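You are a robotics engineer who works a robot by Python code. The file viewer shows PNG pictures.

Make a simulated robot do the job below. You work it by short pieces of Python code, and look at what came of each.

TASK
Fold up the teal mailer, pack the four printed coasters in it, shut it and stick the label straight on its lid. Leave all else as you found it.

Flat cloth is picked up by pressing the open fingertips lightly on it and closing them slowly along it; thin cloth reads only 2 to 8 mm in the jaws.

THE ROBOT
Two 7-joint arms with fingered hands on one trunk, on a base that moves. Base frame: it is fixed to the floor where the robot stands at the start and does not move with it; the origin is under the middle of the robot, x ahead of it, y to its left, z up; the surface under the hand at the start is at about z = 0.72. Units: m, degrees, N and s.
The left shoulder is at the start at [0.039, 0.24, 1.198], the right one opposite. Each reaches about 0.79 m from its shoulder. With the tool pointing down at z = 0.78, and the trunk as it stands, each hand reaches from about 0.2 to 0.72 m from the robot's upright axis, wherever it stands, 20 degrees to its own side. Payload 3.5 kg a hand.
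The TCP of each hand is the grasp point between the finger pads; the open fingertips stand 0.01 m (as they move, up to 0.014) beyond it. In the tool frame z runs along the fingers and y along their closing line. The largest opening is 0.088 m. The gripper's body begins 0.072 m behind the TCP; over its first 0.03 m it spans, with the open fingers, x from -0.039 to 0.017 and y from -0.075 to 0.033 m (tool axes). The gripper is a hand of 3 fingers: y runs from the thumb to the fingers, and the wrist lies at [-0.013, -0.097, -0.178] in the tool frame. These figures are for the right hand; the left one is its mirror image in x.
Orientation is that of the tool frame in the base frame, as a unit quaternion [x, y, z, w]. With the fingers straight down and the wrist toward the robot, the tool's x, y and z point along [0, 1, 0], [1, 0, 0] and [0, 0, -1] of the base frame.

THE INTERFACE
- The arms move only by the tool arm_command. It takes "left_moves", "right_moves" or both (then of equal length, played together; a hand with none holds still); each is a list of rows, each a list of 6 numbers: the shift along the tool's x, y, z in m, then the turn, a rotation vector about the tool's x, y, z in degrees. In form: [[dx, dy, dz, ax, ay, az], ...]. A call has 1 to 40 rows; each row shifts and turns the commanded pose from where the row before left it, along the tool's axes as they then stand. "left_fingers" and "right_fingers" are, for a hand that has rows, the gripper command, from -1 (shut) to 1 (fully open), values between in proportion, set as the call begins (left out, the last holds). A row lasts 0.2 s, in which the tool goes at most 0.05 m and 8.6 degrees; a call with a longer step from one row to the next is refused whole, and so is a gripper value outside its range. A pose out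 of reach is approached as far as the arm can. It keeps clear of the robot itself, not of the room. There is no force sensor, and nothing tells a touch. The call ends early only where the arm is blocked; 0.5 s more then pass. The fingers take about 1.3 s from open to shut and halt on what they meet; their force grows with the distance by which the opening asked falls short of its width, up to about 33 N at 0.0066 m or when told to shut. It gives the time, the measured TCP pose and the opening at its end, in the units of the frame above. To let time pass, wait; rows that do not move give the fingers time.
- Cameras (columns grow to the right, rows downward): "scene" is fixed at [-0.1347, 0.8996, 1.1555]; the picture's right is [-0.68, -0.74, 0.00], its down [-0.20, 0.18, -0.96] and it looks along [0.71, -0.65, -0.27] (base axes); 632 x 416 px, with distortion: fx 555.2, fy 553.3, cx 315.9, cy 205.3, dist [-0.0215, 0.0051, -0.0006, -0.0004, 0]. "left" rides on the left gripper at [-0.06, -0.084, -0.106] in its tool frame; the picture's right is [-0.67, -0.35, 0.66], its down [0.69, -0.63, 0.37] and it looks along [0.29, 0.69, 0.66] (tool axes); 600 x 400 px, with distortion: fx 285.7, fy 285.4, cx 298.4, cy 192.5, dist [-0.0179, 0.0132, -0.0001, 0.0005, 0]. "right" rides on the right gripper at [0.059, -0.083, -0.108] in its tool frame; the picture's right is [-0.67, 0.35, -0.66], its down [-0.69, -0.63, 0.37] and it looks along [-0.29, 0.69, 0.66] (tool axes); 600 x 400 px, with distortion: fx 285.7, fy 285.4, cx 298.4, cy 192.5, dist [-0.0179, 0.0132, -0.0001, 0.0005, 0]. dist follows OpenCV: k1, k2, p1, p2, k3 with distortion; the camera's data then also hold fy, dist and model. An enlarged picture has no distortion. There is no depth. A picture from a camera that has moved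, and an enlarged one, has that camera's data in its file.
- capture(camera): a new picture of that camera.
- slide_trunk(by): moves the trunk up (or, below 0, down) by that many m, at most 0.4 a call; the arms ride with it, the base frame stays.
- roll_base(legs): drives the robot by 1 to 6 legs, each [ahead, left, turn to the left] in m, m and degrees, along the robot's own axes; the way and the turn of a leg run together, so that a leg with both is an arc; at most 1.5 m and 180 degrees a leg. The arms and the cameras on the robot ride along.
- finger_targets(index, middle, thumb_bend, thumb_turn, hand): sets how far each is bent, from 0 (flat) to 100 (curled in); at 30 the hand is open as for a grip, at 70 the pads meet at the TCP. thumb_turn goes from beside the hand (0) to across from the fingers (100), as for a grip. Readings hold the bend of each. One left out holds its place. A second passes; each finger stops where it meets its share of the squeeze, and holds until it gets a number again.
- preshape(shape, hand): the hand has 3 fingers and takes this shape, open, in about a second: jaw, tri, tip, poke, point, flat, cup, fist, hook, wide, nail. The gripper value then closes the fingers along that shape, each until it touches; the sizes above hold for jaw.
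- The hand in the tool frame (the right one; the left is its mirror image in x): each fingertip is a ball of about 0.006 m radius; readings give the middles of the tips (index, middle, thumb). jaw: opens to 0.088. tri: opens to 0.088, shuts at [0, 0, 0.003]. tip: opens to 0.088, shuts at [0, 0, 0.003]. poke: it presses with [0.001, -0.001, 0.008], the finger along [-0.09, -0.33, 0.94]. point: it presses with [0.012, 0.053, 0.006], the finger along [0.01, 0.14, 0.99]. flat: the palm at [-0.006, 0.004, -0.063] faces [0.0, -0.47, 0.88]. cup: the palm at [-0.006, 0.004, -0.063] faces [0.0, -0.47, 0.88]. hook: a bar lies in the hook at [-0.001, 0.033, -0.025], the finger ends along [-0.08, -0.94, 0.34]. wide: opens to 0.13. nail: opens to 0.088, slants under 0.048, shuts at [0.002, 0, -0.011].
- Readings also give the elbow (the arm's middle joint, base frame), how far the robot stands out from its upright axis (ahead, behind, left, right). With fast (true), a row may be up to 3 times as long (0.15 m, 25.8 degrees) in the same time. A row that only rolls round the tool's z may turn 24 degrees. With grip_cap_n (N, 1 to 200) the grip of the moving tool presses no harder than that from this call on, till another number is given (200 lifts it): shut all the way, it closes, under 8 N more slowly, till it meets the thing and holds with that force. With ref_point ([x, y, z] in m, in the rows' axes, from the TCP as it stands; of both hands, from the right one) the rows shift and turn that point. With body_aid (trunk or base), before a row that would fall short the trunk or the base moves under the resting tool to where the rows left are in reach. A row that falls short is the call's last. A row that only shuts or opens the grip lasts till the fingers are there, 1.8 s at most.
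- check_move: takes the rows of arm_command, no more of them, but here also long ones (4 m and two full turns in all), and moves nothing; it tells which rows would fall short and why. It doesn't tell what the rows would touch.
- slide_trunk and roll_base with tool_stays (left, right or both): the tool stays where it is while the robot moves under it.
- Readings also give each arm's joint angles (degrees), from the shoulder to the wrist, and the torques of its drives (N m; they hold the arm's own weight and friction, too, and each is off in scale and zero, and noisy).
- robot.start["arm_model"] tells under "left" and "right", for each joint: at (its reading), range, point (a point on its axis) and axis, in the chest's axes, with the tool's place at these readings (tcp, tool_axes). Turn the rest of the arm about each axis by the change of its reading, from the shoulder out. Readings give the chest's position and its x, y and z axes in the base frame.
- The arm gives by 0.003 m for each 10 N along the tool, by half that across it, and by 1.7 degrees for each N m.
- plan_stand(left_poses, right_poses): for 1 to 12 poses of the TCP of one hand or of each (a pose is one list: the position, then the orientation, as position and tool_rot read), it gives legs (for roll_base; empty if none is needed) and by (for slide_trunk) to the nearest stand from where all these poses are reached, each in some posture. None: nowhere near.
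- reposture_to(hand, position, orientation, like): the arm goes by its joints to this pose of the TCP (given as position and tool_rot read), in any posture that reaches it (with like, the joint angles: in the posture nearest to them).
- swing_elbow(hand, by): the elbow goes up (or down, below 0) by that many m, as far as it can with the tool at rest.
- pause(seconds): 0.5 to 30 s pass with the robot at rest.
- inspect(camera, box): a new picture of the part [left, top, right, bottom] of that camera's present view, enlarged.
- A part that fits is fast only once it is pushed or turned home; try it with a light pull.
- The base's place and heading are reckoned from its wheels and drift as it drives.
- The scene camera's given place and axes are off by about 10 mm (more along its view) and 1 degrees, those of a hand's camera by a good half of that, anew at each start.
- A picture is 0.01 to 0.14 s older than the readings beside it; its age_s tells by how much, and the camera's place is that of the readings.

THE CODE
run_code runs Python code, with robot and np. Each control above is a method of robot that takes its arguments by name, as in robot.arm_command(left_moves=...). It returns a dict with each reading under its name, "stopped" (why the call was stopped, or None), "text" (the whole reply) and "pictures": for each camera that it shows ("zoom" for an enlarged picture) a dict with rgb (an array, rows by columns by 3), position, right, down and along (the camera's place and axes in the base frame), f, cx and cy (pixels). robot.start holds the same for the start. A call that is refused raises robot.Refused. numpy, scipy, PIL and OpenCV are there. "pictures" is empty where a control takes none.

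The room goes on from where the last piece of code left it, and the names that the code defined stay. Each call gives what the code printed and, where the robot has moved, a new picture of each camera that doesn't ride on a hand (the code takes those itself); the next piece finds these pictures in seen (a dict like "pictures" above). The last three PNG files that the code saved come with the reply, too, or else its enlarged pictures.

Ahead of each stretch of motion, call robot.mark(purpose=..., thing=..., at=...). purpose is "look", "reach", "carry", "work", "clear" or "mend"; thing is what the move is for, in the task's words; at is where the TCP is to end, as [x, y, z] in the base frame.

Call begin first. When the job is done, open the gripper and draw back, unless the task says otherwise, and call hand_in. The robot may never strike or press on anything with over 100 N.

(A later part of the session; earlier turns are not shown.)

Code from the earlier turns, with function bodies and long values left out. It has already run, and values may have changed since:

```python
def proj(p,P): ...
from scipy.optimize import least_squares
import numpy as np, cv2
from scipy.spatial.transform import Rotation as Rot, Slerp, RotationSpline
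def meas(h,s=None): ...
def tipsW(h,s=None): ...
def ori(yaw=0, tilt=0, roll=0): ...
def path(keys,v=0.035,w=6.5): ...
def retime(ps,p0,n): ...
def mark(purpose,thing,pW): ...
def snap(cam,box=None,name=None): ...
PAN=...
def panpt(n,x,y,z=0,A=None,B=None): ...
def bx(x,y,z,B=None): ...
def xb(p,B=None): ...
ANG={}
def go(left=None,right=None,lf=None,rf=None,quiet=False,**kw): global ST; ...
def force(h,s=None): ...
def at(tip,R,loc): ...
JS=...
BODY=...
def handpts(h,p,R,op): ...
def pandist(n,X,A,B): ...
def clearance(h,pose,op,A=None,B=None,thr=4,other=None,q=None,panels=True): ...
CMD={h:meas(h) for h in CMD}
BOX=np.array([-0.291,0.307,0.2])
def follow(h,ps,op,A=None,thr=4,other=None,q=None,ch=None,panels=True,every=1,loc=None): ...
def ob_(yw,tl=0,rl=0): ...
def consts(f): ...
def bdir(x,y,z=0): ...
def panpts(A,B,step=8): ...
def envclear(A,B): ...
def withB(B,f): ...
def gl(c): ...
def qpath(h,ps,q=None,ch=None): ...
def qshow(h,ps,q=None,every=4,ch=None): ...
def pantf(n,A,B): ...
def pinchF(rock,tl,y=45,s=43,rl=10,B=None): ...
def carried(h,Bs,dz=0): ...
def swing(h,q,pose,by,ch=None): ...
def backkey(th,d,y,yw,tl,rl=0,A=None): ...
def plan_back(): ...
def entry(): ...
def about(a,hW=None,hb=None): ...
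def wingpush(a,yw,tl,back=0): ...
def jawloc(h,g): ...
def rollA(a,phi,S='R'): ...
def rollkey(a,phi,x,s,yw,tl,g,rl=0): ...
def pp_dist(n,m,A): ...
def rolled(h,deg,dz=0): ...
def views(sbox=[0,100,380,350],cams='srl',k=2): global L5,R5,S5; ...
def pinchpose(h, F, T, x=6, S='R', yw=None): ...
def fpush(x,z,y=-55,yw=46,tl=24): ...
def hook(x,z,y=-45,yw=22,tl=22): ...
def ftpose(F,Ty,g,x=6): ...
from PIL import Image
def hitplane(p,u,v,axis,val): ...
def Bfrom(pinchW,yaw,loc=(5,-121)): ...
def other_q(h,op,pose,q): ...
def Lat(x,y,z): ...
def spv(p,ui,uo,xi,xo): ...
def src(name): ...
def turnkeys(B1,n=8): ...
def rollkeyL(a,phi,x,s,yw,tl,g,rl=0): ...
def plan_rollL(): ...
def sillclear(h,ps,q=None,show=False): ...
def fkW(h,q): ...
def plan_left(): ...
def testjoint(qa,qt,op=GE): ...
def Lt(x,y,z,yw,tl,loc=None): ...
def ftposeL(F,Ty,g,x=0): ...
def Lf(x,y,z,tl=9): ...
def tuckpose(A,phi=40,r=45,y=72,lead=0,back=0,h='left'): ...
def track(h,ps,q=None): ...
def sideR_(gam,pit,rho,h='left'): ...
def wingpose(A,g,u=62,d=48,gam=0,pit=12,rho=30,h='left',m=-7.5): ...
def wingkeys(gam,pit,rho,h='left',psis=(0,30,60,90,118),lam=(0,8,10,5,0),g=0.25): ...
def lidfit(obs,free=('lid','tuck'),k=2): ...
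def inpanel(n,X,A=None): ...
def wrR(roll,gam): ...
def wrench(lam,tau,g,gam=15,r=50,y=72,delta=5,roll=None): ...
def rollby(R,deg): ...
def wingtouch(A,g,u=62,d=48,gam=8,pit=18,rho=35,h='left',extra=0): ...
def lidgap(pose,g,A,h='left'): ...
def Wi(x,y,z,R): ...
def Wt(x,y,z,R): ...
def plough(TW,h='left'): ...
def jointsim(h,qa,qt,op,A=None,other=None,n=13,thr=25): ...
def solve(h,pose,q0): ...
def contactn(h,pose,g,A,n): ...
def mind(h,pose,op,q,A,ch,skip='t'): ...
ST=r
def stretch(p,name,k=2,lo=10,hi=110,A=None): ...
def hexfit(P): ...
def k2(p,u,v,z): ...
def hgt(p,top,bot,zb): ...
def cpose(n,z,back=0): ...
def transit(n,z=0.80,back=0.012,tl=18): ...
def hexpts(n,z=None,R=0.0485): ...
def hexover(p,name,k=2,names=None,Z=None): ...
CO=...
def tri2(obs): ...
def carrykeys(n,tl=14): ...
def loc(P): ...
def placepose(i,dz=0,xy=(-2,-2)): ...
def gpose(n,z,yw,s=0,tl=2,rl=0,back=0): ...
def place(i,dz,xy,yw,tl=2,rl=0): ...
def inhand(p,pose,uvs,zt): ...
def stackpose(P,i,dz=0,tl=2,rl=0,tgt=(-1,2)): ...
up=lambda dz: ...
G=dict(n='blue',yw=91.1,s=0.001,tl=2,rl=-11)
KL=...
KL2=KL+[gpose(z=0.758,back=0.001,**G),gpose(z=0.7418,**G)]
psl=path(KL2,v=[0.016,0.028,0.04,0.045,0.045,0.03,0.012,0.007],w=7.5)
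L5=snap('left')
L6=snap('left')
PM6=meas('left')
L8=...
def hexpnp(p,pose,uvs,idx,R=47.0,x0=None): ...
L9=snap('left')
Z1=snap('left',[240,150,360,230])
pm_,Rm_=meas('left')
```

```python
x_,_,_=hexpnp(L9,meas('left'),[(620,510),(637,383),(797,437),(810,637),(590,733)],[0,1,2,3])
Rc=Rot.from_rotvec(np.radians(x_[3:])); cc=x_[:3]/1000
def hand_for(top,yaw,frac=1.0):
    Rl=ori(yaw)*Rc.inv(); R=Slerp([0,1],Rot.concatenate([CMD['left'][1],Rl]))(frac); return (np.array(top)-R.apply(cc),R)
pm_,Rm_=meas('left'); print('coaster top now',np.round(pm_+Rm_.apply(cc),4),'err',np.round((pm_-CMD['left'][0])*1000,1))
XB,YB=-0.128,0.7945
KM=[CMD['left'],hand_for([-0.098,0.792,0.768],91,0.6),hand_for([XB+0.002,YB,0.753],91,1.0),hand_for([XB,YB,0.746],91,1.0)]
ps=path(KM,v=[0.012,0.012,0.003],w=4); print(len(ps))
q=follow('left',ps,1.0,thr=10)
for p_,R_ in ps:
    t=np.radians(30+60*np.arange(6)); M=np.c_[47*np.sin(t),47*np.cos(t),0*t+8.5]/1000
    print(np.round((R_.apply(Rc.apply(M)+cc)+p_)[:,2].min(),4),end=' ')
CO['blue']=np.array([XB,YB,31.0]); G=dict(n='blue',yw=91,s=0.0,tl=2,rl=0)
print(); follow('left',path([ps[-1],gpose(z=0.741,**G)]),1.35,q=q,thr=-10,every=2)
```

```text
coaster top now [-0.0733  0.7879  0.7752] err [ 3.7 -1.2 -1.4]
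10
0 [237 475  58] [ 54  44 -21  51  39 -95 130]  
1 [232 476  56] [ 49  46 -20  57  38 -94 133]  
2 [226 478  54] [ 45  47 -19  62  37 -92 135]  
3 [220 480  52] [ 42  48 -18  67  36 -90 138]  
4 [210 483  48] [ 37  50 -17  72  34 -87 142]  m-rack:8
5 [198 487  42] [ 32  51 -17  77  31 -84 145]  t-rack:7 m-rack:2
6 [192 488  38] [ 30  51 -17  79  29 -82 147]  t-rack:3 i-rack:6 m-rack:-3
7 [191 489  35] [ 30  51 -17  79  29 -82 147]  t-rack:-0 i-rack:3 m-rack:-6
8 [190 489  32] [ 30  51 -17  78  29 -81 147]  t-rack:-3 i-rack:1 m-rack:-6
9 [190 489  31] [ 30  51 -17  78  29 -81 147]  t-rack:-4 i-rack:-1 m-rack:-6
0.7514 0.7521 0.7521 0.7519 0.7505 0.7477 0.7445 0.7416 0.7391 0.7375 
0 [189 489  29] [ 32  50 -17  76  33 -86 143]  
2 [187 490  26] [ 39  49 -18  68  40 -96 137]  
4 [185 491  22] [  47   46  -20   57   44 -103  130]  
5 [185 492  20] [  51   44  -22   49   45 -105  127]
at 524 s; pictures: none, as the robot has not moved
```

```python
mark('mend','blue printed coaster (tilted in the grip)',ps[-1][0])
go(left=ps)
L9=snap('left'); hexover(L9,'o1.png',names=['blue']); print(force('left')[0])
pm_,Rm_=meas('left'); print(np.round(Rm_.inv().apply(tipsW('left')-pm_)*1000,1),np.round(tipsW('left'),4))
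```

```text
left W [-0.121   0.7911  0.7505] err mm [ 1.3 -1.6 -0.7] rot [-0.   0.4 -0.4] gap 0.0794 bend [39.0, 35.0, 34.0, 98.0] q [ 30  52 -18  79  30 -82 148] elbow [-0.52  0.72  0.93]
right W [-0.15    0.1064  0.9051] err mm [ 3.7  1.8 -0.5] rot [-0.1  0.1  0.1] gap 0.0559 bend [44.0, 44.0, 45.0, 99.0] q [ 38  39 -10  81 133 -69   1] elbow [-0.48 -0.14  0.91]
[-6.4 -4.8  5. ]
[[ -4.7  36.2   5.9]
 [ 10.2  44.4   2.5]
 [  0.3 -45.2   3.3]] [[-0.1142  0.8274  0.7489]
 [-0.1285  0.8356  0.7434]
 [-0.119   0.746   0.7469]]
at 526 s; pictures: scene, o1.png
```

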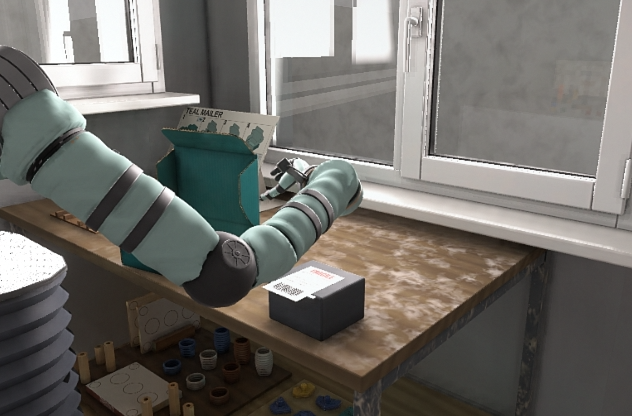

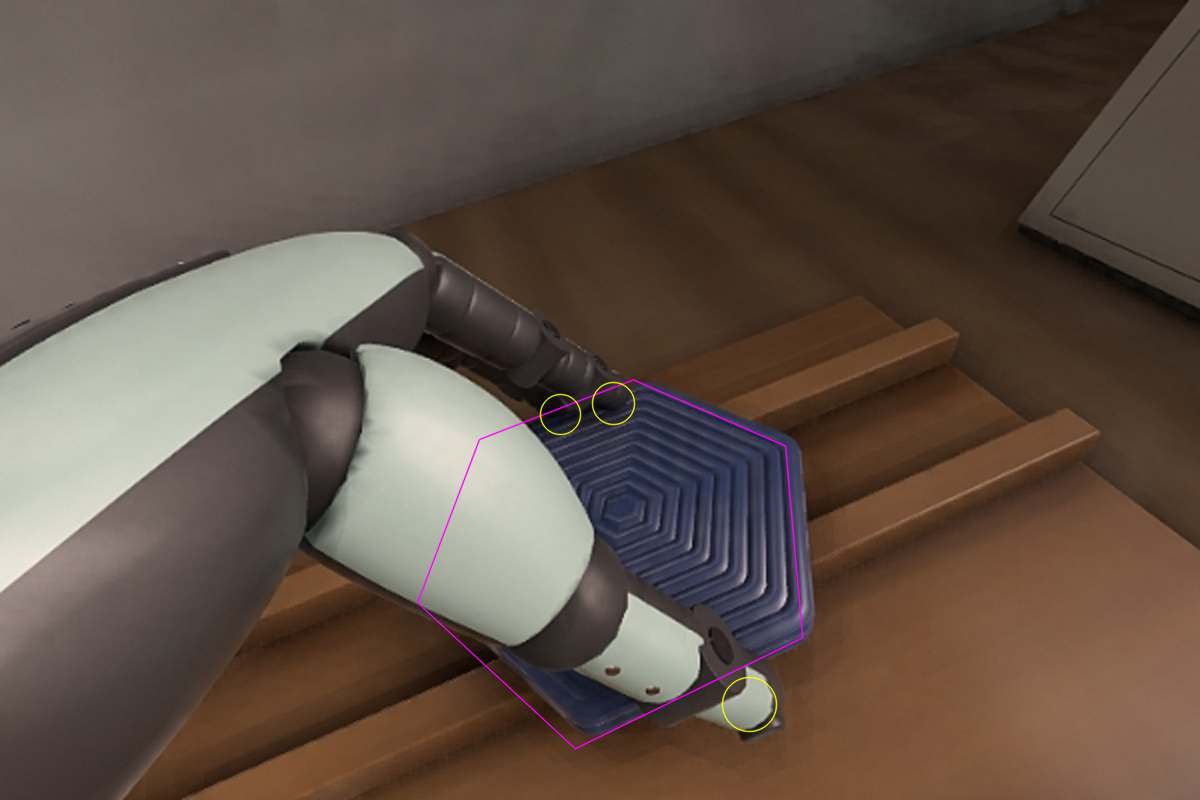

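```python
go(left=[CMD['left']],lf=0.58,quiet=True)
L9=snap('left'); 
CO['blue']=np.array([-0.1265,0.7935,31.0]); G=dict(n='blue',yw=91,s=0.001,tl=2,rl=0)
hexover(L9,'o1.png',names=['blue'])
print(np.round(tipsW('left'),4))
```

```text
[[-0.1178  0.8486  0.7561]
 [-0.1287  0.8499  0.7479]
 [-0.1205  0.7336  0.7521]]
at 528 s; pictures: scene, o1.png
```

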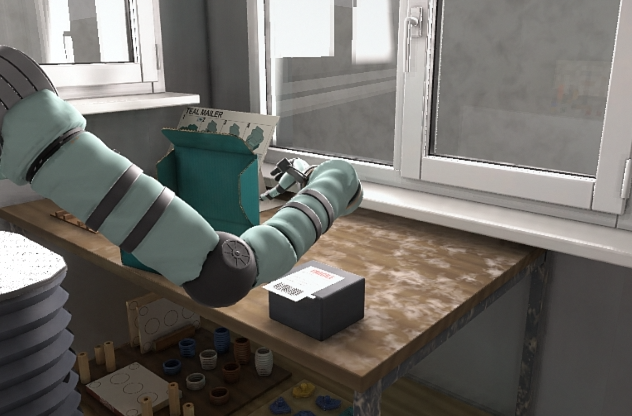

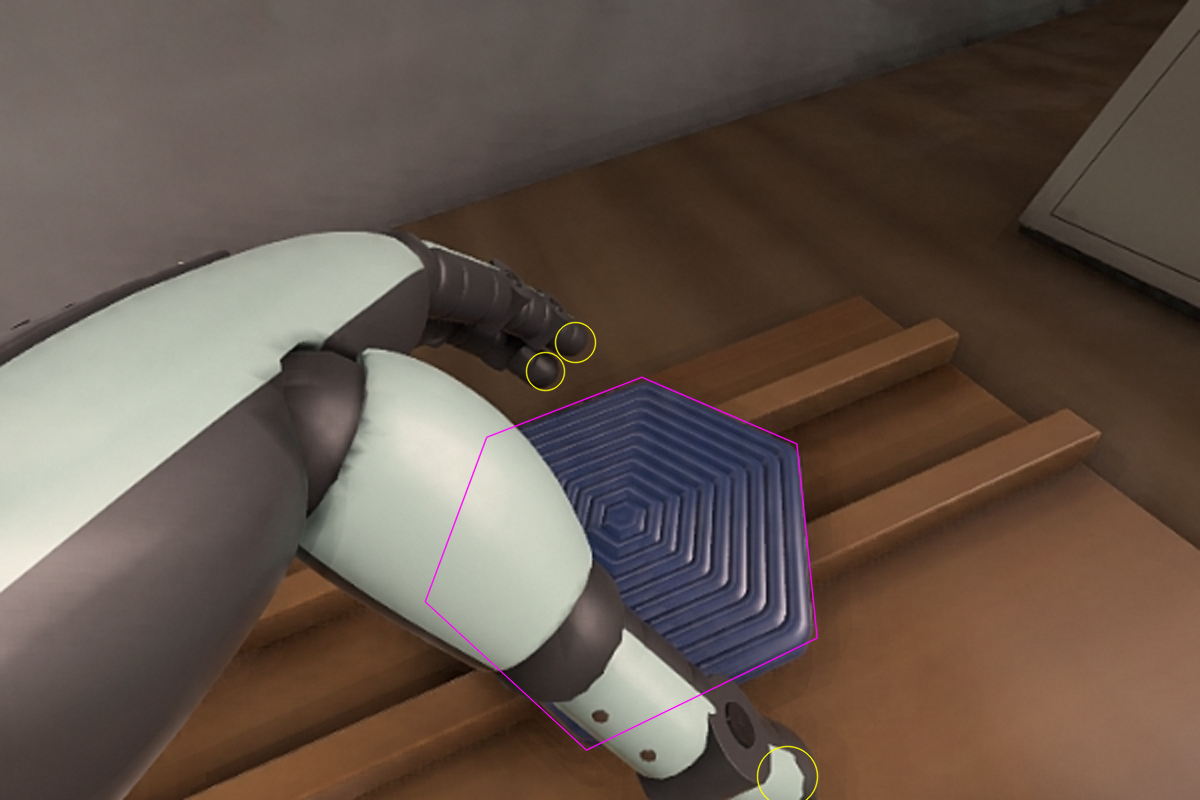

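```python
c=k2(L9,622,517,0.7452); print(np.round(c,4)); CO['blue']=np.array([c[0],c[1],31.0])
G=dict(n='blue',yw=91,s=0.002,tl=2,rl=0)
ps=path([CMD['left'],gpose(z=0.7408,**G)],w=6.5)
mark('reach','blue printed coaster',ps[-1][0])
go(left=ps,quiet=True); print(np.round(meas('left')[0],4),np.round(tipsW('left'),4))
go(left=[CMD['left']],lf=-1,grip_cap_n=10)
PM6=meas('left'); L6=snap('left'); Image.fromarray(cv2.resize(L6['rgb'],None,fx=2,fy=2,interpolation=cv2.INTER_CUBIC)).save('o1.png')
print(np.round(PM6[1].inv().apply(tipsW('left')-PM6[0])*1000,1))
if 0.070<ST['left_finger_gap']<0.081:
    mark('carry','blue printed coaster',bx(0,0,36))
    ps=path([CMD['left'],gpose(z=0.756,**G),gpose(z=0.777,back=0.008,**G)],v=[0.008,0.012])
    go(left=ps)
    L8=snap('left'); Image.fromarray(cv2.resize(L8['rgb'],None,fx=2,fy=2,interpolation=cv2.INTER_CUBIC)).save('o2.png')
```

```text
[-0.126   0.7937  0.7452]
[-0.124   0.7929  0.7399] [[-0.1201  0.8502  0.7435]
 [-0.1337  0.8513  0.7429]
 [-0.1233  0.7351  0.7405]]
left W [-0.1241  0.7928  0.7411] err mm [ 3.9 -0.8  0.3] rot [-0.   0.4 -0.4] gap 0.0772 bend [35.0, 36.0, 35.0, 97.0] q [  52   44  -23   49   46 -106  127] elbow [-0.42  0.67  0.96]
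right W [-0.1499  0.106   0.905 ] err mm [ 3.7  1.4 -0.6] rot [-0.1  0.1  0.1] gap 0.0559 bend [44.0, 44.0, 45.0, 99.0] q [ 38  39 -10  82 133 -69   1] elbow [-0.48 -0.14  0.91]
[[ -5.7  44.1   4.3]
 [  8.8  43.9   3.3]
 [  0.1 -48.5   2.3]]
left W [-0.1243  0.7845  0.7771] err mm [ 3.6 -1.2  0.1] rot [-0.   0.2 -0.4] gap 0.0771 bend [35.0, 36.0, 35.0, 98.0] q [  51   45  -18   57   50 -116  130] elbow [-0.43  0.68  0.96]
right W [-0.1499  0.1062  0.905 ] err mm [ 3.7  1.6 -0.6] rot [-0.1  0.1  0.1] gap 0.0559 bend [44.0, 44.0, 45.0, 99.0] q [ 38  39 -10  82 133 -69   1] elbow [-0.48 -0.14  0.91]
at 533 s; pictures: scene, o1.png, o2.png
```

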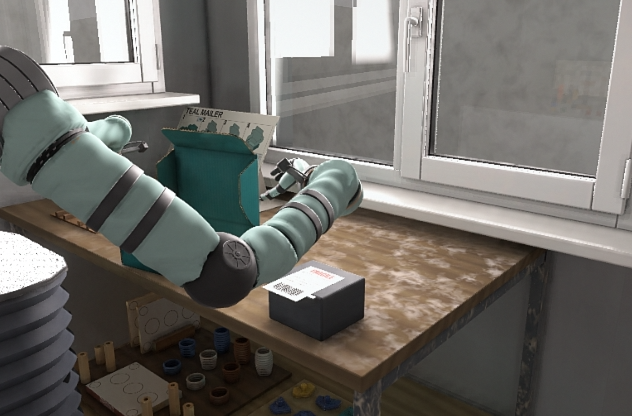

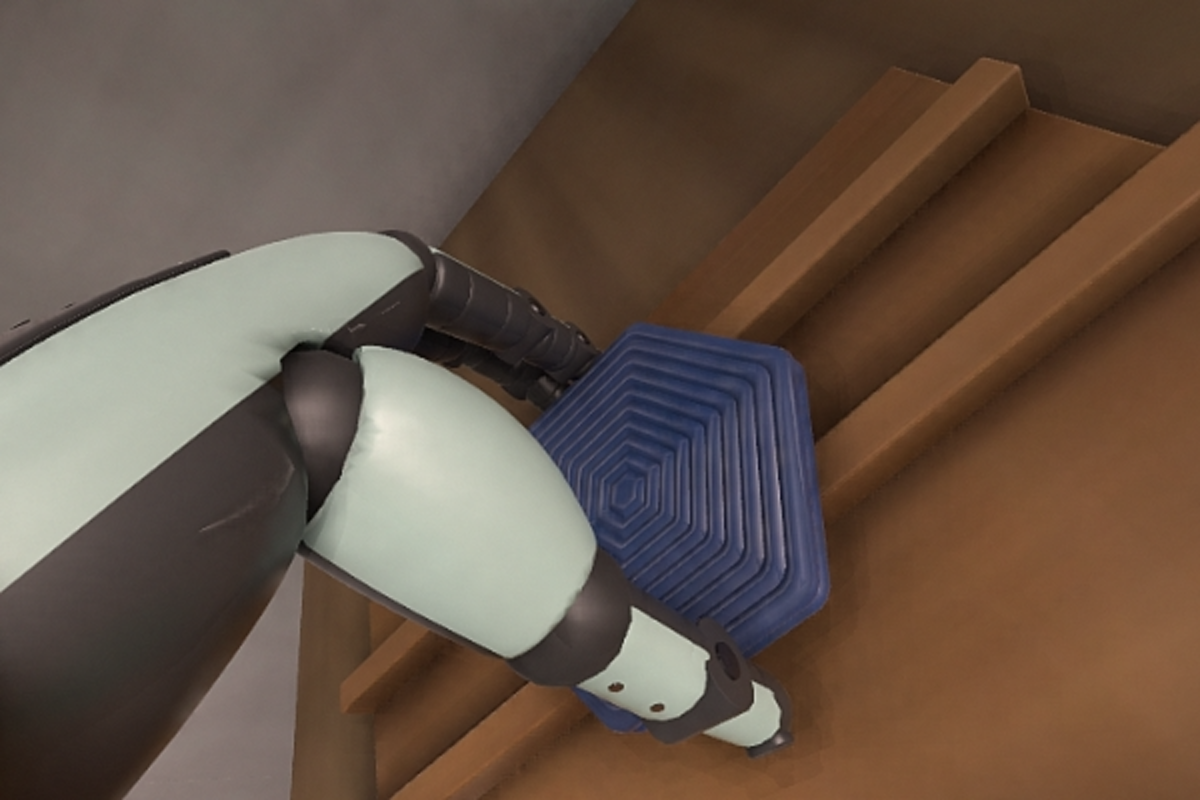

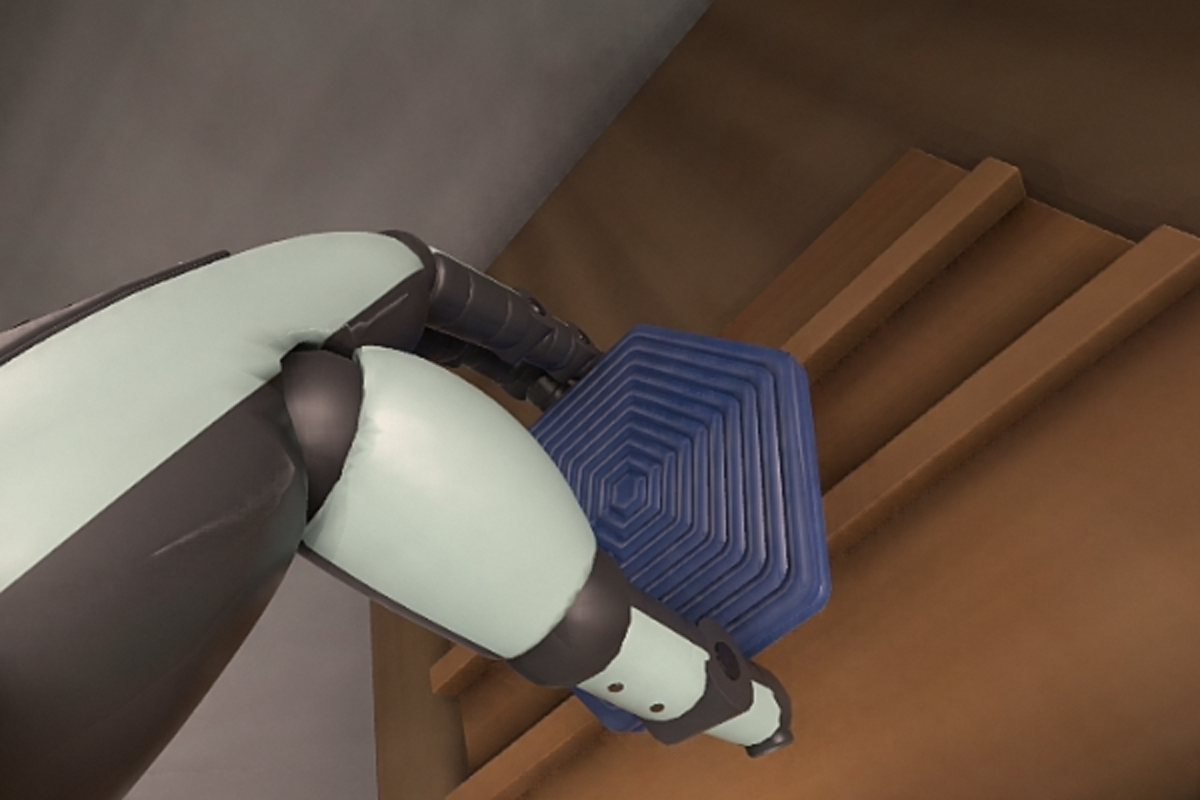

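```python
P=inhand(L8,meas('left'),[(627,490),(640,325),(788,352),(822,598)],-4.0); print(np.round(P,1))
pl,off=stackpose(P,3); print(off,np.round(xb(pl[0]),1))
KC=[CMD['left'],(np.array([-0.19,0.68,0.817]),ori(65,12,-8)),(np.array([-0.264,0.495,0.835]),ori(32,20,-4)),(bx(-75,70,123),ob_(-2,19,0)),(bx(-14,8,104),ob_(0,8,0)),up(30),up(6),up(0)]
ps=path(KC,v=[0.03,0.04,0.04,0.03,0.022,0.014,0.004],w=6.5); print(len(ps))
follow('left',ps,1.0,thr=10,every=4)
go(left=ps)
print(force('left')[0],np.round(xb(tipsW('left')),1))
views(cams='rl')
```

```text
[[  1.    2.1  -4. ]
 [-24.3  38.4  -4. ]
 [-46.1   0.5  -4. ]
 [-22.1 -41.2  -4. ]]
-2.9280314870993727 [-2.9  0.9 33.4]
25
0 [167 468  66] [  44   47  -17   72   51 -120  133]  
4 [102 391  96] [  28   51  -18  109   49 -126  137]  
8 [ 27 284 110] [  26   47  -30  130   41 -133  135]  
12 [-40 159 119] [  32   35  -48  138   37 -142  129]  
16 [-63  46 120] [  41   18  -54  127   40 -146  125]  
20 [-3  1 63] [  51   15  -50  101   48 -129  121]  
24 [-3  1 33] [  50   16  -54   98   44 -122  120]  
left W [-0.2145  0.2751  0.7545] err mm [ 1.8 -1.5  0.5] rot [-0.1  0.1 -0.2] gap 0.0821 bend [34.0, 36.0, 24.0, 97.0] q [  51   16  -54   98   45 -122  121] elbow [-0.42  0.53  0.88]
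right W [-0.1486  0.1047  0.9066] err mm [5.1 0.2 1. ] rot [-0.   0.2  0.1] gap 0.0559 bend [44.0, 44.0, 45.0, 99.0] q [ 38  39 -10  82 133 -69   1] elbow [-0.48 -0.14  0.9 ]
[-7.2  0.8  5.1] [[ 43.8  -2.7  31.3]
 [ 42.1   9.9  32. ]
 [-50.6  -4.8  30.9]]
at 538 s; pictures: scene, o2.png, o3.png
```

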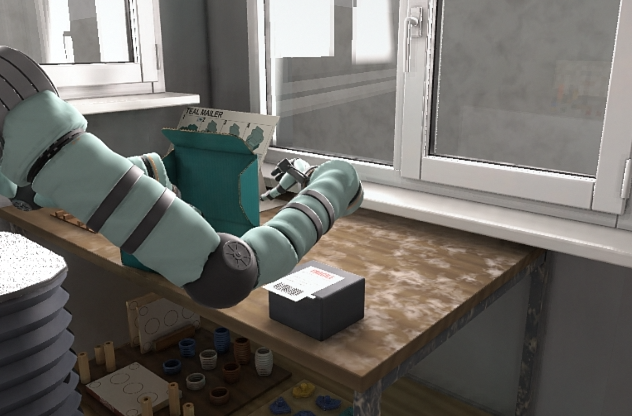

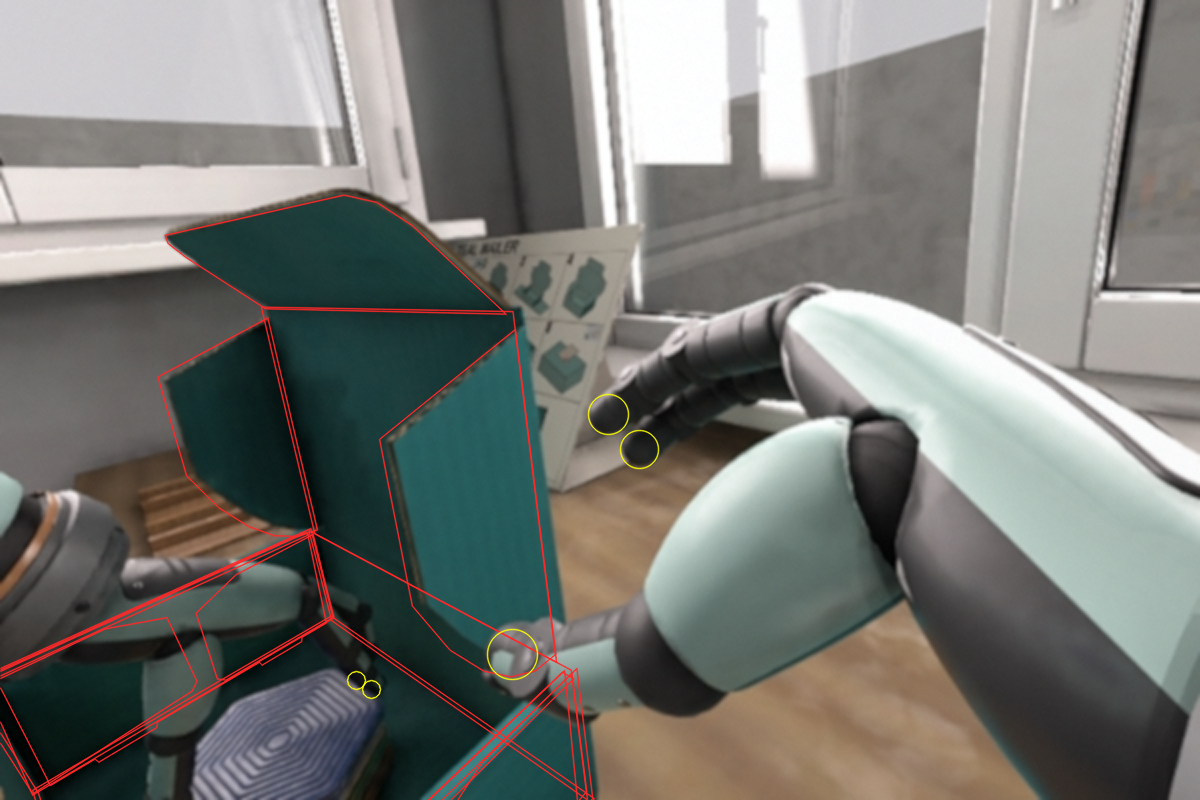

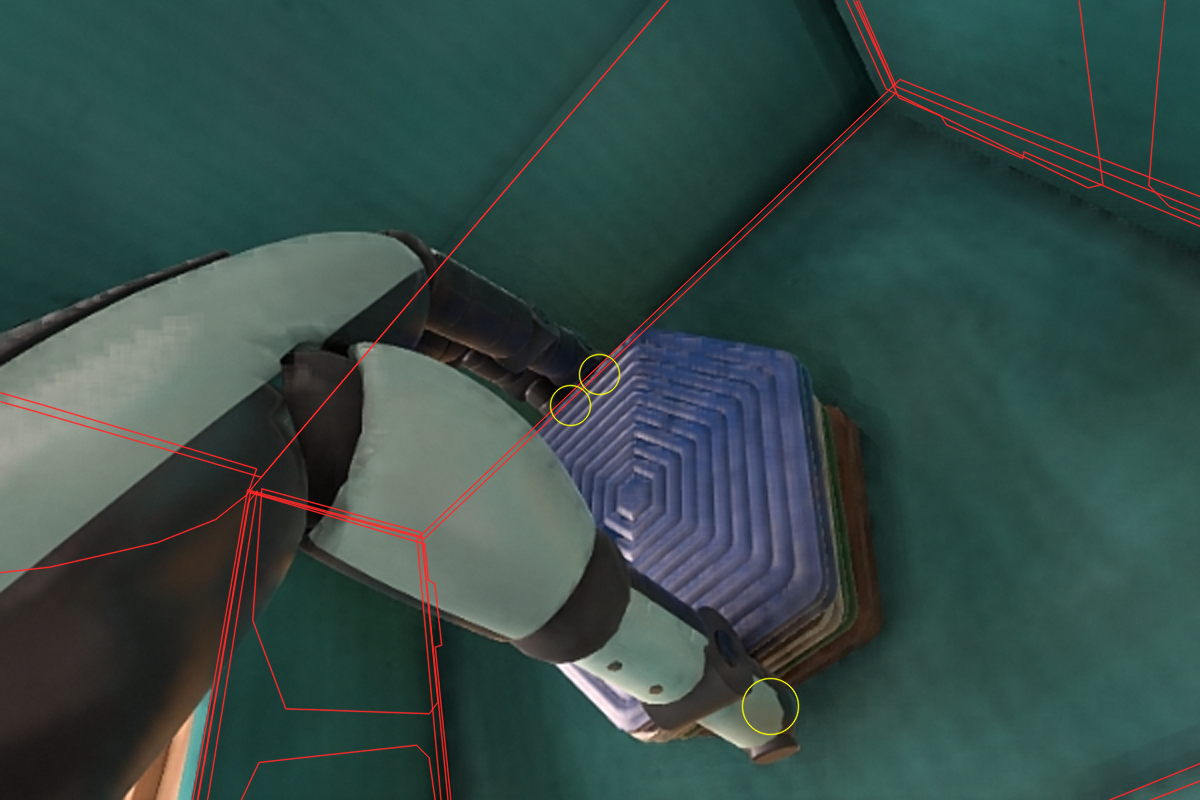

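```python
mark('clear','blue printed coaster',CMD['left'][0])
go(left=[CMD['left']],lf=0.55)
L9=snap('left'); Image.fromarray(cv2.resize(L9['rgb'],None,fx=2,fy=2,interpolation=cv2.INTER_CUBIC)).save('o1.png')
for n in ['pantf','panpt','pandist','polys','inpanel']: print(src(n))
print({k:np.array(v).tolist() for k,v in JS.items()}); print({k:np.array(v).tolist() for k,v in BODY.items()})
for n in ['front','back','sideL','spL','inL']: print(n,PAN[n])
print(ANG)
```

```text
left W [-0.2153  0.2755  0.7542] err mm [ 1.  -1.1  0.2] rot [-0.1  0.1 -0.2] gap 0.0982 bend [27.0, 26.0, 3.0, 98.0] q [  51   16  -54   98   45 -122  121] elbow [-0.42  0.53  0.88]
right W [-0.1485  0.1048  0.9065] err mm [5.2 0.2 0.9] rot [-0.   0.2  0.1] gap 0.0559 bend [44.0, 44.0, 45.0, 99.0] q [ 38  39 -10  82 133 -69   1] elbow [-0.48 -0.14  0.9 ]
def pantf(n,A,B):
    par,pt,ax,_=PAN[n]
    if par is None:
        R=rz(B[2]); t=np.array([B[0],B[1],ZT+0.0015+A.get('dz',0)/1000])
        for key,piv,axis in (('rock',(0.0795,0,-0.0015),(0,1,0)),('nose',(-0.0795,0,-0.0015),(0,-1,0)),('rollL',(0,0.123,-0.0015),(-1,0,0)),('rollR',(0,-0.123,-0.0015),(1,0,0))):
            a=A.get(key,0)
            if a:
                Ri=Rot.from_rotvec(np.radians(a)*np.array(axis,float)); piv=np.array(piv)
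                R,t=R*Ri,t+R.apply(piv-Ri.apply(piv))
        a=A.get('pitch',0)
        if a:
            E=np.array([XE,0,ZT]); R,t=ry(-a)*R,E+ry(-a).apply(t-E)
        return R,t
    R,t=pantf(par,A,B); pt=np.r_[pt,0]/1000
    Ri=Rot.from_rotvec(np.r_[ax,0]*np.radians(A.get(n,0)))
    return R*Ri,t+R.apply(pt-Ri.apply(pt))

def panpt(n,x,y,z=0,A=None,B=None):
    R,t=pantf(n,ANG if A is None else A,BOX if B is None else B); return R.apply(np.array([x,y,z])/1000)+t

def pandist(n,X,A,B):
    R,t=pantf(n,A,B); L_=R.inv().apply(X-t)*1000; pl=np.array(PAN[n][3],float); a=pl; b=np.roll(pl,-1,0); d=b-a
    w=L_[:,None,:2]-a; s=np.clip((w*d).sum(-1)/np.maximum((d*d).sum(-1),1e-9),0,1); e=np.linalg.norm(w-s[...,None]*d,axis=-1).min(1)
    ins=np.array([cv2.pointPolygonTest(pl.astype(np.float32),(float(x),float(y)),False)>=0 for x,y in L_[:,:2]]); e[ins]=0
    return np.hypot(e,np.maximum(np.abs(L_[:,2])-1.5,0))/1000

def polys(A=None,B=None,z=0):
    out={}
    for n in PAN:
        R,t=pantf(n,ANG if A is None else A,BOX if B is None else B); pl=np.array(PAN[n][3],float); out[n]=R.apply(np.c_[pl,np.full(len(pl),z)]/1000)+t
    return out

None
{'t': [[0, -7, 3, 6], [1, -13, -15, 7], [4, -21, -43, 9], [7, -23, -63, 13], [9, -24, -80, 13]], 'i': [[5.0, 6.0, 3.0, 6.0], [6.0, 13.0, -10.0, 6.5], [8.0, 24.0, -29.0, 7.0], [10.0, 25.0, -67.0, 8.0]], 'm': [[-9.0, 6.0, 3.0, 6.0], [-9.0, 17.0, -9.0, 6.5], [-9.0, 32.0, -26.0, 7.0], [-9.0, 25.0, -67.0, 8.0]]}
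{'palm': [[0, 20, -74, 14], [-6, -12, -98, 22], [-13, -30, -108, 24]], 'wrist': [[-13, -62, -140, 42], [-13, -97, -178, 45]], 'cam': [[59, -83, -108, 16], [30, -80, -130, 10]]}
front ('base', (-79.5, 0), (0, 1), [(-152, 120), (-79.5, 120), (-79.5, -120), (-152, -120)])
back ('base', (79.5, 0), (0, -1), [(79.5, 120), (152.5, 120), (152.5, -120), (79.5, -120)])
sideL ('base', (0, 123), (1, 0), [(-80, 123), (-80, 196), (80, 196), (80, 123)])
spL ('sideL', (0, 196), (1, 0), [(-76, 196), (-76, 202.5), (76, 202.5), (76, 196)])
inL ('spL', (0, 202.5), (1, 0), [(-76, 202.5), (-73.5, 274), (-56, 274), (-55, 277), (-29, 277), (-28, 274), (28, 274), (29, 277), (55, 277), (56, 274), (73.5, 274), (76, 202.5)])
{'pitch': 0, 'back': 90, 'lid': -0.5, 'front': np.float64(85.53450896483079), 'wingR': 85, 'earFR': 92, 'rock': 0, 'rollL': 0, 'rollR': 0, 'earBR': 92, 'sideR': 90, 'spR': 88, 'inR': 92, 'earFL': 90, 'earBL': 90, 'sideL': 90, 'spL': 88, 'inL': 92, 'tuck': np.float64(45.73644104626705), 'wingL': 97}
at 541 s; pictures: scene, o1.png
```

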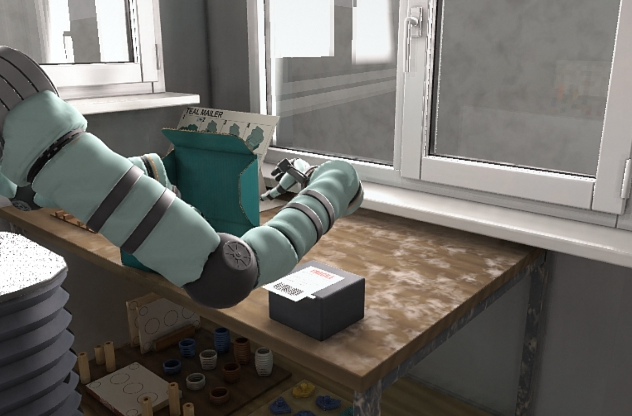

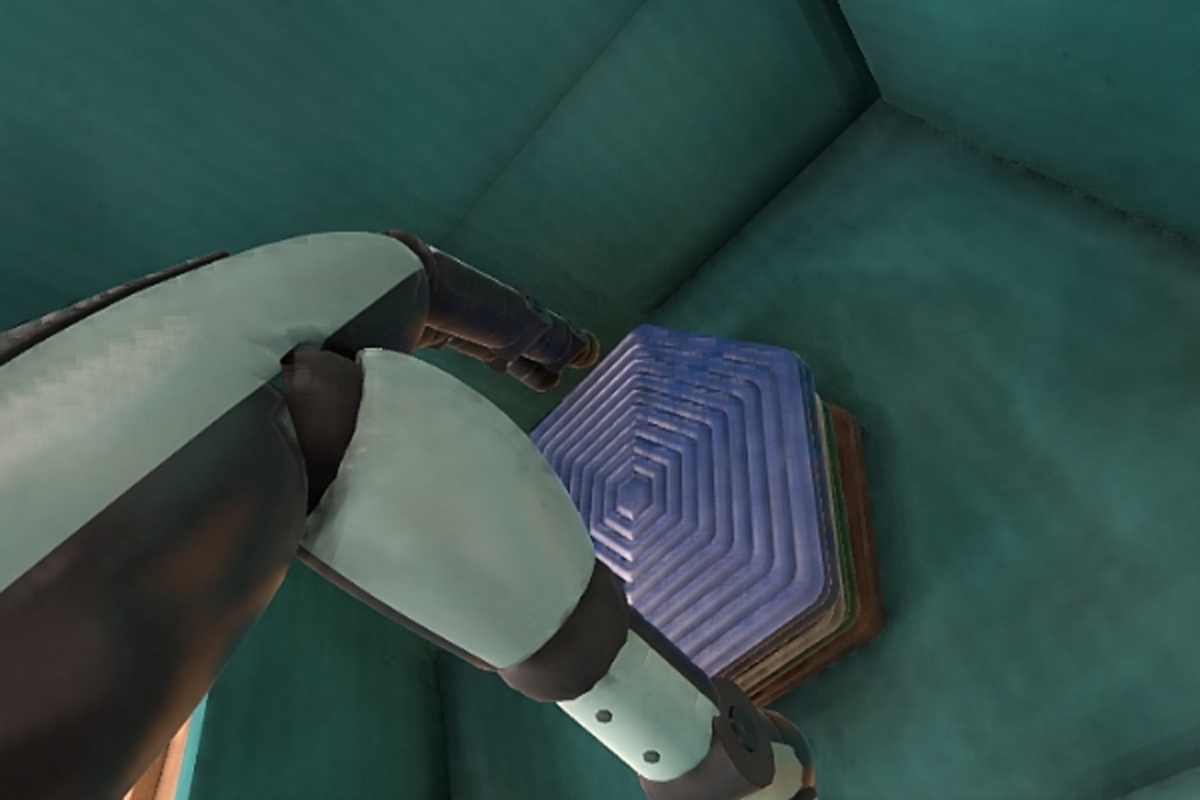

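```python
Hh=xb(panpt('lid',152.5,0,0)); Wi=xb(panpt('front',-152,0,1.5)); Wo=xb(panpt('front',-152,0,-1.5)); print('hinge',Hh,'wall top inner/outer',Wi,Wo)
for tau in (88,90,92,94,96,98,100):
    lam=np.arange(55,80,0.1); T=np.array([xb(panpt('tuck',371,0,-1.5,dict(ANG,lid=l,tuck=tau))) for l in lam]); i=np.argmin(abs(T[:,2]-Wi[2]))
    print(tau,'lid at entry %.1f'%lam[i],'tip x %.1f'%T[i,0],'gap %.1f'%(T[i,0]-Wi[0]))
def thumbpose(A,r,y,R,g,h='right',off=0):
    c=panpt('tuck',307+r,y,-1.5-6-off,A); return at(c,R,jawloc(h,g)[1])
gB=0.4
KT=[(0,46,42,(20,8,30)),(12,51,42,(18,9,27)),(28,55,42,(14,10,20)),(45,58,42,(8,12,12)),(49,70,42,(4,16,7)),(52,84,42,(2,24,3)),(56,97,42,(0,30,0)),(66,98,42,(0,26,0)),(71,97,42,(0,22,0))]
yB=-5
KB=[];AB=[]
for lam,tau,r,(yw,tl,rl) in KT:
    A=dict(ANG,lid=lam,tuck=tau); k=thumbpose(A,r,yB,ob_(yw,tl,rl),gB); KB.append(k); AB.append(A)
    H=handpts('right',*k,gB); fl=min((pandist('lid',H[f][0],A,BOX)-H[f][1]).min() for f in 'im')*1000
    print(lam,tau,np.round(xb(k[0])),'thumb',np.round(xb(H['t'][0][0])),'finger-lid %.1f'%fl,np.round(inpanel('lid',H['i'][0][0],A)),clearance('right',k,gB,A=A,thr=5))
preB=thumbpose(AB[0],42,yB,KB[0][1],gB,off=22)
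midB=(bx(35,-150,290),Slerp([0,1],Rot.concatenate([CMD['right'][1],KB[0][1]]))(0.45))
psA=path([CMD['right'],(bx(25,-178,235),Slerp([0,1],Rot.concatenate([CMD['right'][1],KB[0][1]]))(0.18)),midB,(preB[0]+bdir(-12,-45)+[0,0,0.022],Slerp([0,1],Rot.concatenate([CMD['right'][1],KB[0][1]]))(0.85)),preB],v=0.035,w=7)
q=follow('right',psA,gB,thr=15,every=2)
follow('right',path([preB]+KB,v=0.015,w=5),gB,q=q,panels=False,every=2)
```

```text
hinge [79.5 -0.  74.5] wall top inner/outer [-83.64930502   0.          73.89670758] [-86.64019824   0.          73.66313165]
88 lid at entry 68.2 tip x -91.2 gap -7.5
90 lid at entry 67.9 tip x -89.1 gap -5.5
92 lid at entry 67.6 tip x -87.1 gap -3.4
94 lid at entry 67.3 tip x -85.0 gap -1.3
96 lid at entry 67.1 tip x -82.9 gap 0.8
98 lid at entry 66.8 tip x -80.7 gap 2.9
100 lid at entry 66.6 tip x -78.6 gap 5.1
0 46 [ 90.   4. 269.] thumb [ 54.  -5. 264.] finger-lid 54.0 [352.  19. -43.] t0-tuck:0
12 51 [ 49.   3. 258.] thumb [ 13.  -5. 251.] finger-lid 42.7 [336.  17. -42.] t0-tuck:0
28 55 [  2.   1. 231.] thumb [-34.  -5. 223.] finger-lid 31.3 [316.  13. -38.] t0-tuck:-0
45 58 [-36.  -2. 191.] thumb [-72.  -5. 182.] finger-lid 21.2 [296.   7. -29.] t0-tuck:-0
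49 70 [-42.  -4. 174.] thumb [-77.  -5. 162.] finger-lid 16.3 [288.   2. -24.] t0-tuck:-0
52 84 [-44.  -5. 161.] thumb [-77.  -5. 145.] finger-lid 15.9 [284.   1. -23.] t0-tuck:-0
56 97 [-43.  -5. 147.] thumb [-74.  -5. 127.] finger-lid 15.4 [277.   0. -23.] t0-tuck:0
66 98 [-48.  -5. 117.] thumb [-80.  -5.  99.] finger-lid 5.5 [261.  -0. -13.] t0-tuck:-0
71 97 [-49.  -5. 101.] thumb [-83.  -5.  85.] finger-lid -2.7 [254.  -0.  -5.] t0-tuck:-0 i0-lid:-3 m0-lid:-3
0 [  25 -179  209] [ 39  42 -11  86 130 -67   7]  
2 [  28 -168  267] [ 47  50 -16  94 123 -64  22]  
4 [  47 -127  297] [ 59  52 -25  96 113 -64  37]  
6 [ 81 -68 306] [ 72  45 -35  90 103 -66  47]  
8 [100 -17 300] [ 79  39 -42  85  96 -68  54]  
9 [105   4 285] [ 81  35 -44  83  93 -68  56]  
0 [ 99   4 276] [ 79  36 -45  85  91 -67  57]  
2 [ 78   4 265] [ 77  38 -45  92  88 -67  62]  
4 [ 49   3 258] [ 75  41 -47 102  81 -69  72]  
6 [ 24   2 246] [ 73  43 -49 110  75 -72  81]  
8 [  2   1 231] [ 72  44 -51 117  69 -78  89]  
10 [-20   0 211] [ 70  44 -54 123  64 -86  98]  
12 [-36  -2 191] [ 69  42 -58 127  58 -94 107]  
14 [-42  -4 174] [  67   39  -63  129   52 -105  115]  
16 [-44  -5 161] [  65   36  -68  130   39 -111  119]  
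18 [-43  -5 147] [  63   33  -73  128   29 -115  121]  
20 [-46  -5 127] [  62   33  -75  126   29 -113  121]  
22 [-48  -5 108] [  61   33  -75  125   30 -111  121]  
23 [-49  -5 101] [  62   33  -75  124   32 -110  120]
at 541 s; pictures: none, as the robot has not moved
```

```python
pm_,Rm_=meas('left'); print(np.round(Rm_.inv().apply(tipsW('left')-pm_)*1000,1))
opL=1.3
def stoppose(yw,tl,rl,y,z,op=opL,gap=0.5,A=None):
    A=dict(ANG,lid=45,tuck=58) if A is None else A; R=ob_(yw,tl,rl); p=bx(120,y,z)
    for _ in range(4):
        H=handpts('left',p,R,op); d=min((pandist('back',H[k][0],A,BOX)-H[k][1]).min() for k in 'tim')*1000
        p=p-bdir(d-gap,0)
    return p,R
for yw,tl,rl in [(-90,15,0),(-90,10,-10),(-90,10,10),(-86,15,-10),(-86,5,-12),(-94,15,-10),(-86,20,-15)]:
    k=stoppose(yw,tl,rl,35,52); H=handpts('left',*k,opL); A=dict(ANG,lid=45,tuck=58)
    ds={f:(round(((pandist('back',H[f][0],A,BOX)-H[f][1])*1000).min(),1),int((pandist('back',H[f][0],A,BOX)-H[f][1]).argmin())) for f in 'tim'}
    q,e=solve('left',k,[75,30,-70,70,-60,10,130]); q2,e2=solve('left',k,[60,25,-55,75,80,-30,-20])
    print((yw,tl,rl),np.round(xb(k[0])),ds,[np.round(xb(H[f][0][0])).tolist() for f in 'ti'],'|',clearance('left',k,opL,A=A,thr=10),'| up:',clearance('left',k,opL,A=ANG,thr=5),np.round(q),round(e,3),np.round(q2),round(e2,3))
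```

```text
[[ -5.3  53.3   2.2]
 [  9.   55.8   0.2]
 [  0.3 -55.2  -1.7]]
(-90, 15, 0) [95. 35. 52.] {'t': (np.float64(2.9), 9), 'i': (np.float64(0.5), 5), 'm': (np.float64(16.6), 3)} [[95.0, 89.0, 37.0], [90.0, -19.0, 65.0]] | t9-back:3 t10-lid:3 i5-back:1 i5-lid:1 | up: t9-back:3 t23-lid:-9 i5-back:1 i17-lid:-5 palm-lid:-3 wrist-lid:-9 wrist-wingL:-9 [ 71.  42. -71.  68. -66.  46. 100.] 0.0 [ 62.  37. -52.  68. 122. -58. -46.] 0.0
(-90, 10, -10) [91. 35. 52.] {'t': (np.float64(2.6), 0), 'i': (np.float64(0.5), 5), 'm': (np.float64(14.5), 0)} [[90.0, 90.0, 42.0], [88.0, -20.0, 61.0]] | t0-back:3 t9-lid:5 i5-back:1 i5-lid:1 | up: t0-back:3 t17-lid:0 i5-back:1 i5-lid:1 wrist-lid:1 wrist-wingL:3 [ 76.  38. -75.  58. -64.  58. 100.] 0.0 [ 67.  34. -54.  58. 128. -70. -39.] 0.0
(-90, 10, 10) [100.  35.  52.] {'t': (np.float64(3.3), 9), 'i': (np.float64(0.5), 7), 'm': (np.float64(16.8), 5)} [[101.0, 90.0, 42.0], [93.0, -20.0, 59.0]] | t9-back:3 t9-lid:4 i7-back:1 i8-lid:1 cam-lid:8 cam-wingL:7 | up: t9-back:3 t20-lid:-13 i7-back:1 i16-lid:-8 palm-lid:-15 wrist-lid:-30 wrist-tuck:4 wrist-wingL:-30 [ 77.  46. -81.  76. -71.  32. 111.] 0.0 [ 63.  41. -56.  76. 107. -49. -41.] 0.0
(-86, 15, -10) [94. 35. 52.] {'t': (np.float64(0.5), 0), 'i': (np.float64(7.0), 4), 'm': (np.float64(21.7), 0)} [[88.0, 89.0, 37.0], [95.0, -19.0, 65.0]] | t0-back:0 t9-lid:3 i4-back:7 i5-lid:7 | up: t0-back:0 t17-lid:-1 wrist-lid:-2 wrist-wingL:-1 [ 72.  40. -71.  62. -63.  53. 102.] 0.0 [ 63.  35. -51.  61. 127. -63. -40.] 0.0
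(-86, 5, -12) [93. 35. 52.] {'t': (np.float64(0.5), 0), 'i': (np.float64(4.8), 5), 'm': (np.float64(18.7), 0)} [[87.0, 91.0, 47.0], [92.0, -21.0, 56.0]] | t0-back:0 t8-lid:4 i5-back:5 i7-lid:6 | up: t0-back:0 t17-lid:2 i5-back:5 wrist-lid:3 cam-lid:3 cam-wingL:-1 [ 80.  38. -81.  58. -64.  57. 108.] 0.0 [ 69.  34. -56.  57. 126. -70. -31.] 0.0
(-94, 15, -10) [94. 35. 52.] {'t': (np.float64(8.1), 0), 'i': (np.float64(0.5), 0), 'm': (np.float64(14.0), 0)} [[95.0, 89.0, 37.0], [88.0, -19.0, 65.0]] | t0-back:8 t9-lid:10 i0-back:0 i4-lid:1 | up: i0-back:0 i4-lid:1 [ 73.  36. -70.  52. -64.  65.  89.] 0.0 [ 66.  32. -51.  52. 135. -74. -47.] 0.0
(-86, 20, -15) [96. 35. 52.] {'t': (np.float64(0.5), 0), 'i': (np.float64(12.4), 2), 'm': (np.float64(26.1), 0)} [[87.0, 87.0, 33.0], [100.0, -18.0, 70.0]] | t0-back:0 t10-lid:6 | up: t0-back:0 t17-lid:5 [ 68.  38. -65.  56. -60.  59.  96.] 0.0 [ 62.  33. -47.  55. 135. -67. -43.] 0.0
at 541 s; pictures: none, as the robot has not moved
```

```python
SP=stoppose(-89,8,-10,30,52)
H=handpts('left',*SP,opL); A45=dict(ANG,lid=45,tuck=58)
print(np.round(xb(SP[0])),{f:round(((pandist('back',H[f][0],A45,BOX)-H[f][1])*1000).min(),1) for f in 'tim'})
yB=3; gB=0.4
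KT=[(0,46,42,(20,8,30)),(12,51,42,(18,9,27)),(28,55,42,(14,10,20)),(45,58,42,(8,11,12))]
AB=[dict(ANG,lid=l,tuck=t) for l,t,r,o in KT]; KB=[thumbpose(A,r,yB,ob_(*o),gB) for A,(l,t,r,o) in zip(AB,KT)]
sl=Slerp([0,1],Rot.concatenate([CMD['right'][1],KB[0][1]]))
preB=thumbpose(AB[0],42,yB,KB[0][1],gB,off=14)
psr=path([CMD['right'],(bx(28,-178,235),sl(0.18)),(bx(45,-140,293),sl(0.48)),(preB[0]+bdir(-6,-42)+[0,0,0.022],sl(0.85)),preB],v=0.03,w=7)
KL=[CMD['left'],(CMD['left'][0]+[0,0,0.028],CMD['left'][1]),(bx(-14,10,100),ob_(-3,8,0)),(bx(-72,75,122),ob_(-18,17,0)),(bx(-50,175,120),ob_(-42,14,-5)),(bx(30,225,105),ob_(-64,10,-10))]
psl=path(KL,v=[0.016,0.026,0.04,0.04,0.04],w=7.5); print(len(psl),len(psr))
n=max(len(psl),len(psr)); psl=retime(psl,CMD['left'],n); psr=retime(psr,CMD['right'],n)
def both(psl,psr,gl,gr,ql=None,qr=None,As=None,every=2,thr=12):
    ol=qpath('left',psl,q=ql); or_=qpath('right',psr,q=qr)
    for i in range(len(psl)):
        if i%every and i<len(psl)-1: continue
        A=ANG if As is None else As[i]
        Hl=other_q('left',gl,psl[i],ol[i][0]); Hr=other_q('right',gr,psr[i],or_[i][0])
        d=min(((np.linalg.norm(X[:,None]-X2[None],axis=-1)-r[:,None]-r2[None]).min()*1000,k,k2_) for k,(X,r) in Hl.items() for k2_,(X2,r2) in Hr.items())
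        print(i,np.round(xb(psl[i][0])).astype(int),np.round(ol[i][0]).astype(int),'e%.3f'%ol[i][1],clearance('left',psl[i],gl,A=A,thr=thr,q=ol[i][0]),'|R',np.round(xb(psr[i][0])).astype(int),clearance('right',psr[i],gr,A=A,thr=thr,q=or_[i][0]),'| arms %.0f %s %s'%d)
    return ol[-1][0],or_[-1][0]
ql,qr=both(psl,psr,opL,gB)
KL2=[psl[-1],(bx(115,175,85),ob_(-80,9,-10)),(bx(125,90,64),ob_(-88,8,-10)),(SP[0]+bdir(14,4)+[0,0,0.002],SP[1]),SP]
psl2=path(KL2,v=[0.035,0.03,0.02,0.005],w=7)
follow('left',psl2,opL,A=dict(ANG,lid=28,tuck=55),q=ql,thr=12,every=2); print(sillclear('left',psl+psl2))
```

```text
[91. 30. 52.] {'t': np.float64(1.5), 'i': np.float64(0.5), 'm': np.float64(14.6)}
15 12
0 [-3  1 46] [  51   16  -53  100   47 -125  121] e0.000  |R [  26 -180  206]  | arms 130 cam t
2 [-6  4 82] [  51   16  -50  106   49 -132  121] e0.000  |R [  30 -175  245]  | arms 141 cam t
4 [-34  26 111] [  49   23  -53  121   46 -132  119] e0.000  |R [  38 -156  281]  | arms 187 i t
6 [-72  75 122] [  45   38  -59  139   40 -122  114] e0.000  |R [  50 -129  295]  | arms 224 i t
8 [-61 125 121] [ 47  62 -60 143  34 -87 101] e0.000  |R [ 67 -96 299]  | arms 239 m t
10 [-50 175 120] [ 47  83 -61 140  33 -46  82] e0.000  |R [ 85 -57 301]  | arms 247 m t
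12 [-21 206 115] [ 64  90 -80 127  54 -17  45] e0.000  |R [ 95 -21 299]  | arms 236 m t
14 [ 30 225 105] [ 68  84 -81 107 136 -27 -37] e0.000  |R [100  12 279]  | arms 208 m i
0 [ 68 211  98] [ 68  75 -76  93 144 -40 -43]  
2 [115 175  85] [ 72  59 -73  70 151 -59 -48]  
4 [126 117  70] [ 75  46 -74  55 152 -66 -50]  
6 [120  71  61] [ 77  39 -75  51 151 -65 -50]  
8 [109  41  55] [ 78  36 -77  52 150 -62 -49]  
10 [101  31  53] [ 78  36 -78  54 148 -59 -48]  t0-back:11 i5-back:10 i5-lid:11 cam-lid:8 cam-wingL:9
12 [91 30 52] [ 78  38 -79  58 147 -56 -47]  t0-back:1 t8-lid:3 i5-back:1 i7-lid:1 cam-lid:1 cam-wingL:1
(26, 9, array([-0.5 ,  0.76,  1.03]), array([ 78.,  38., -79.,  58., 147., -56., -47.]), np.float64(0.0003))
at 541 s; pictures: none, as the robot has not moved
```

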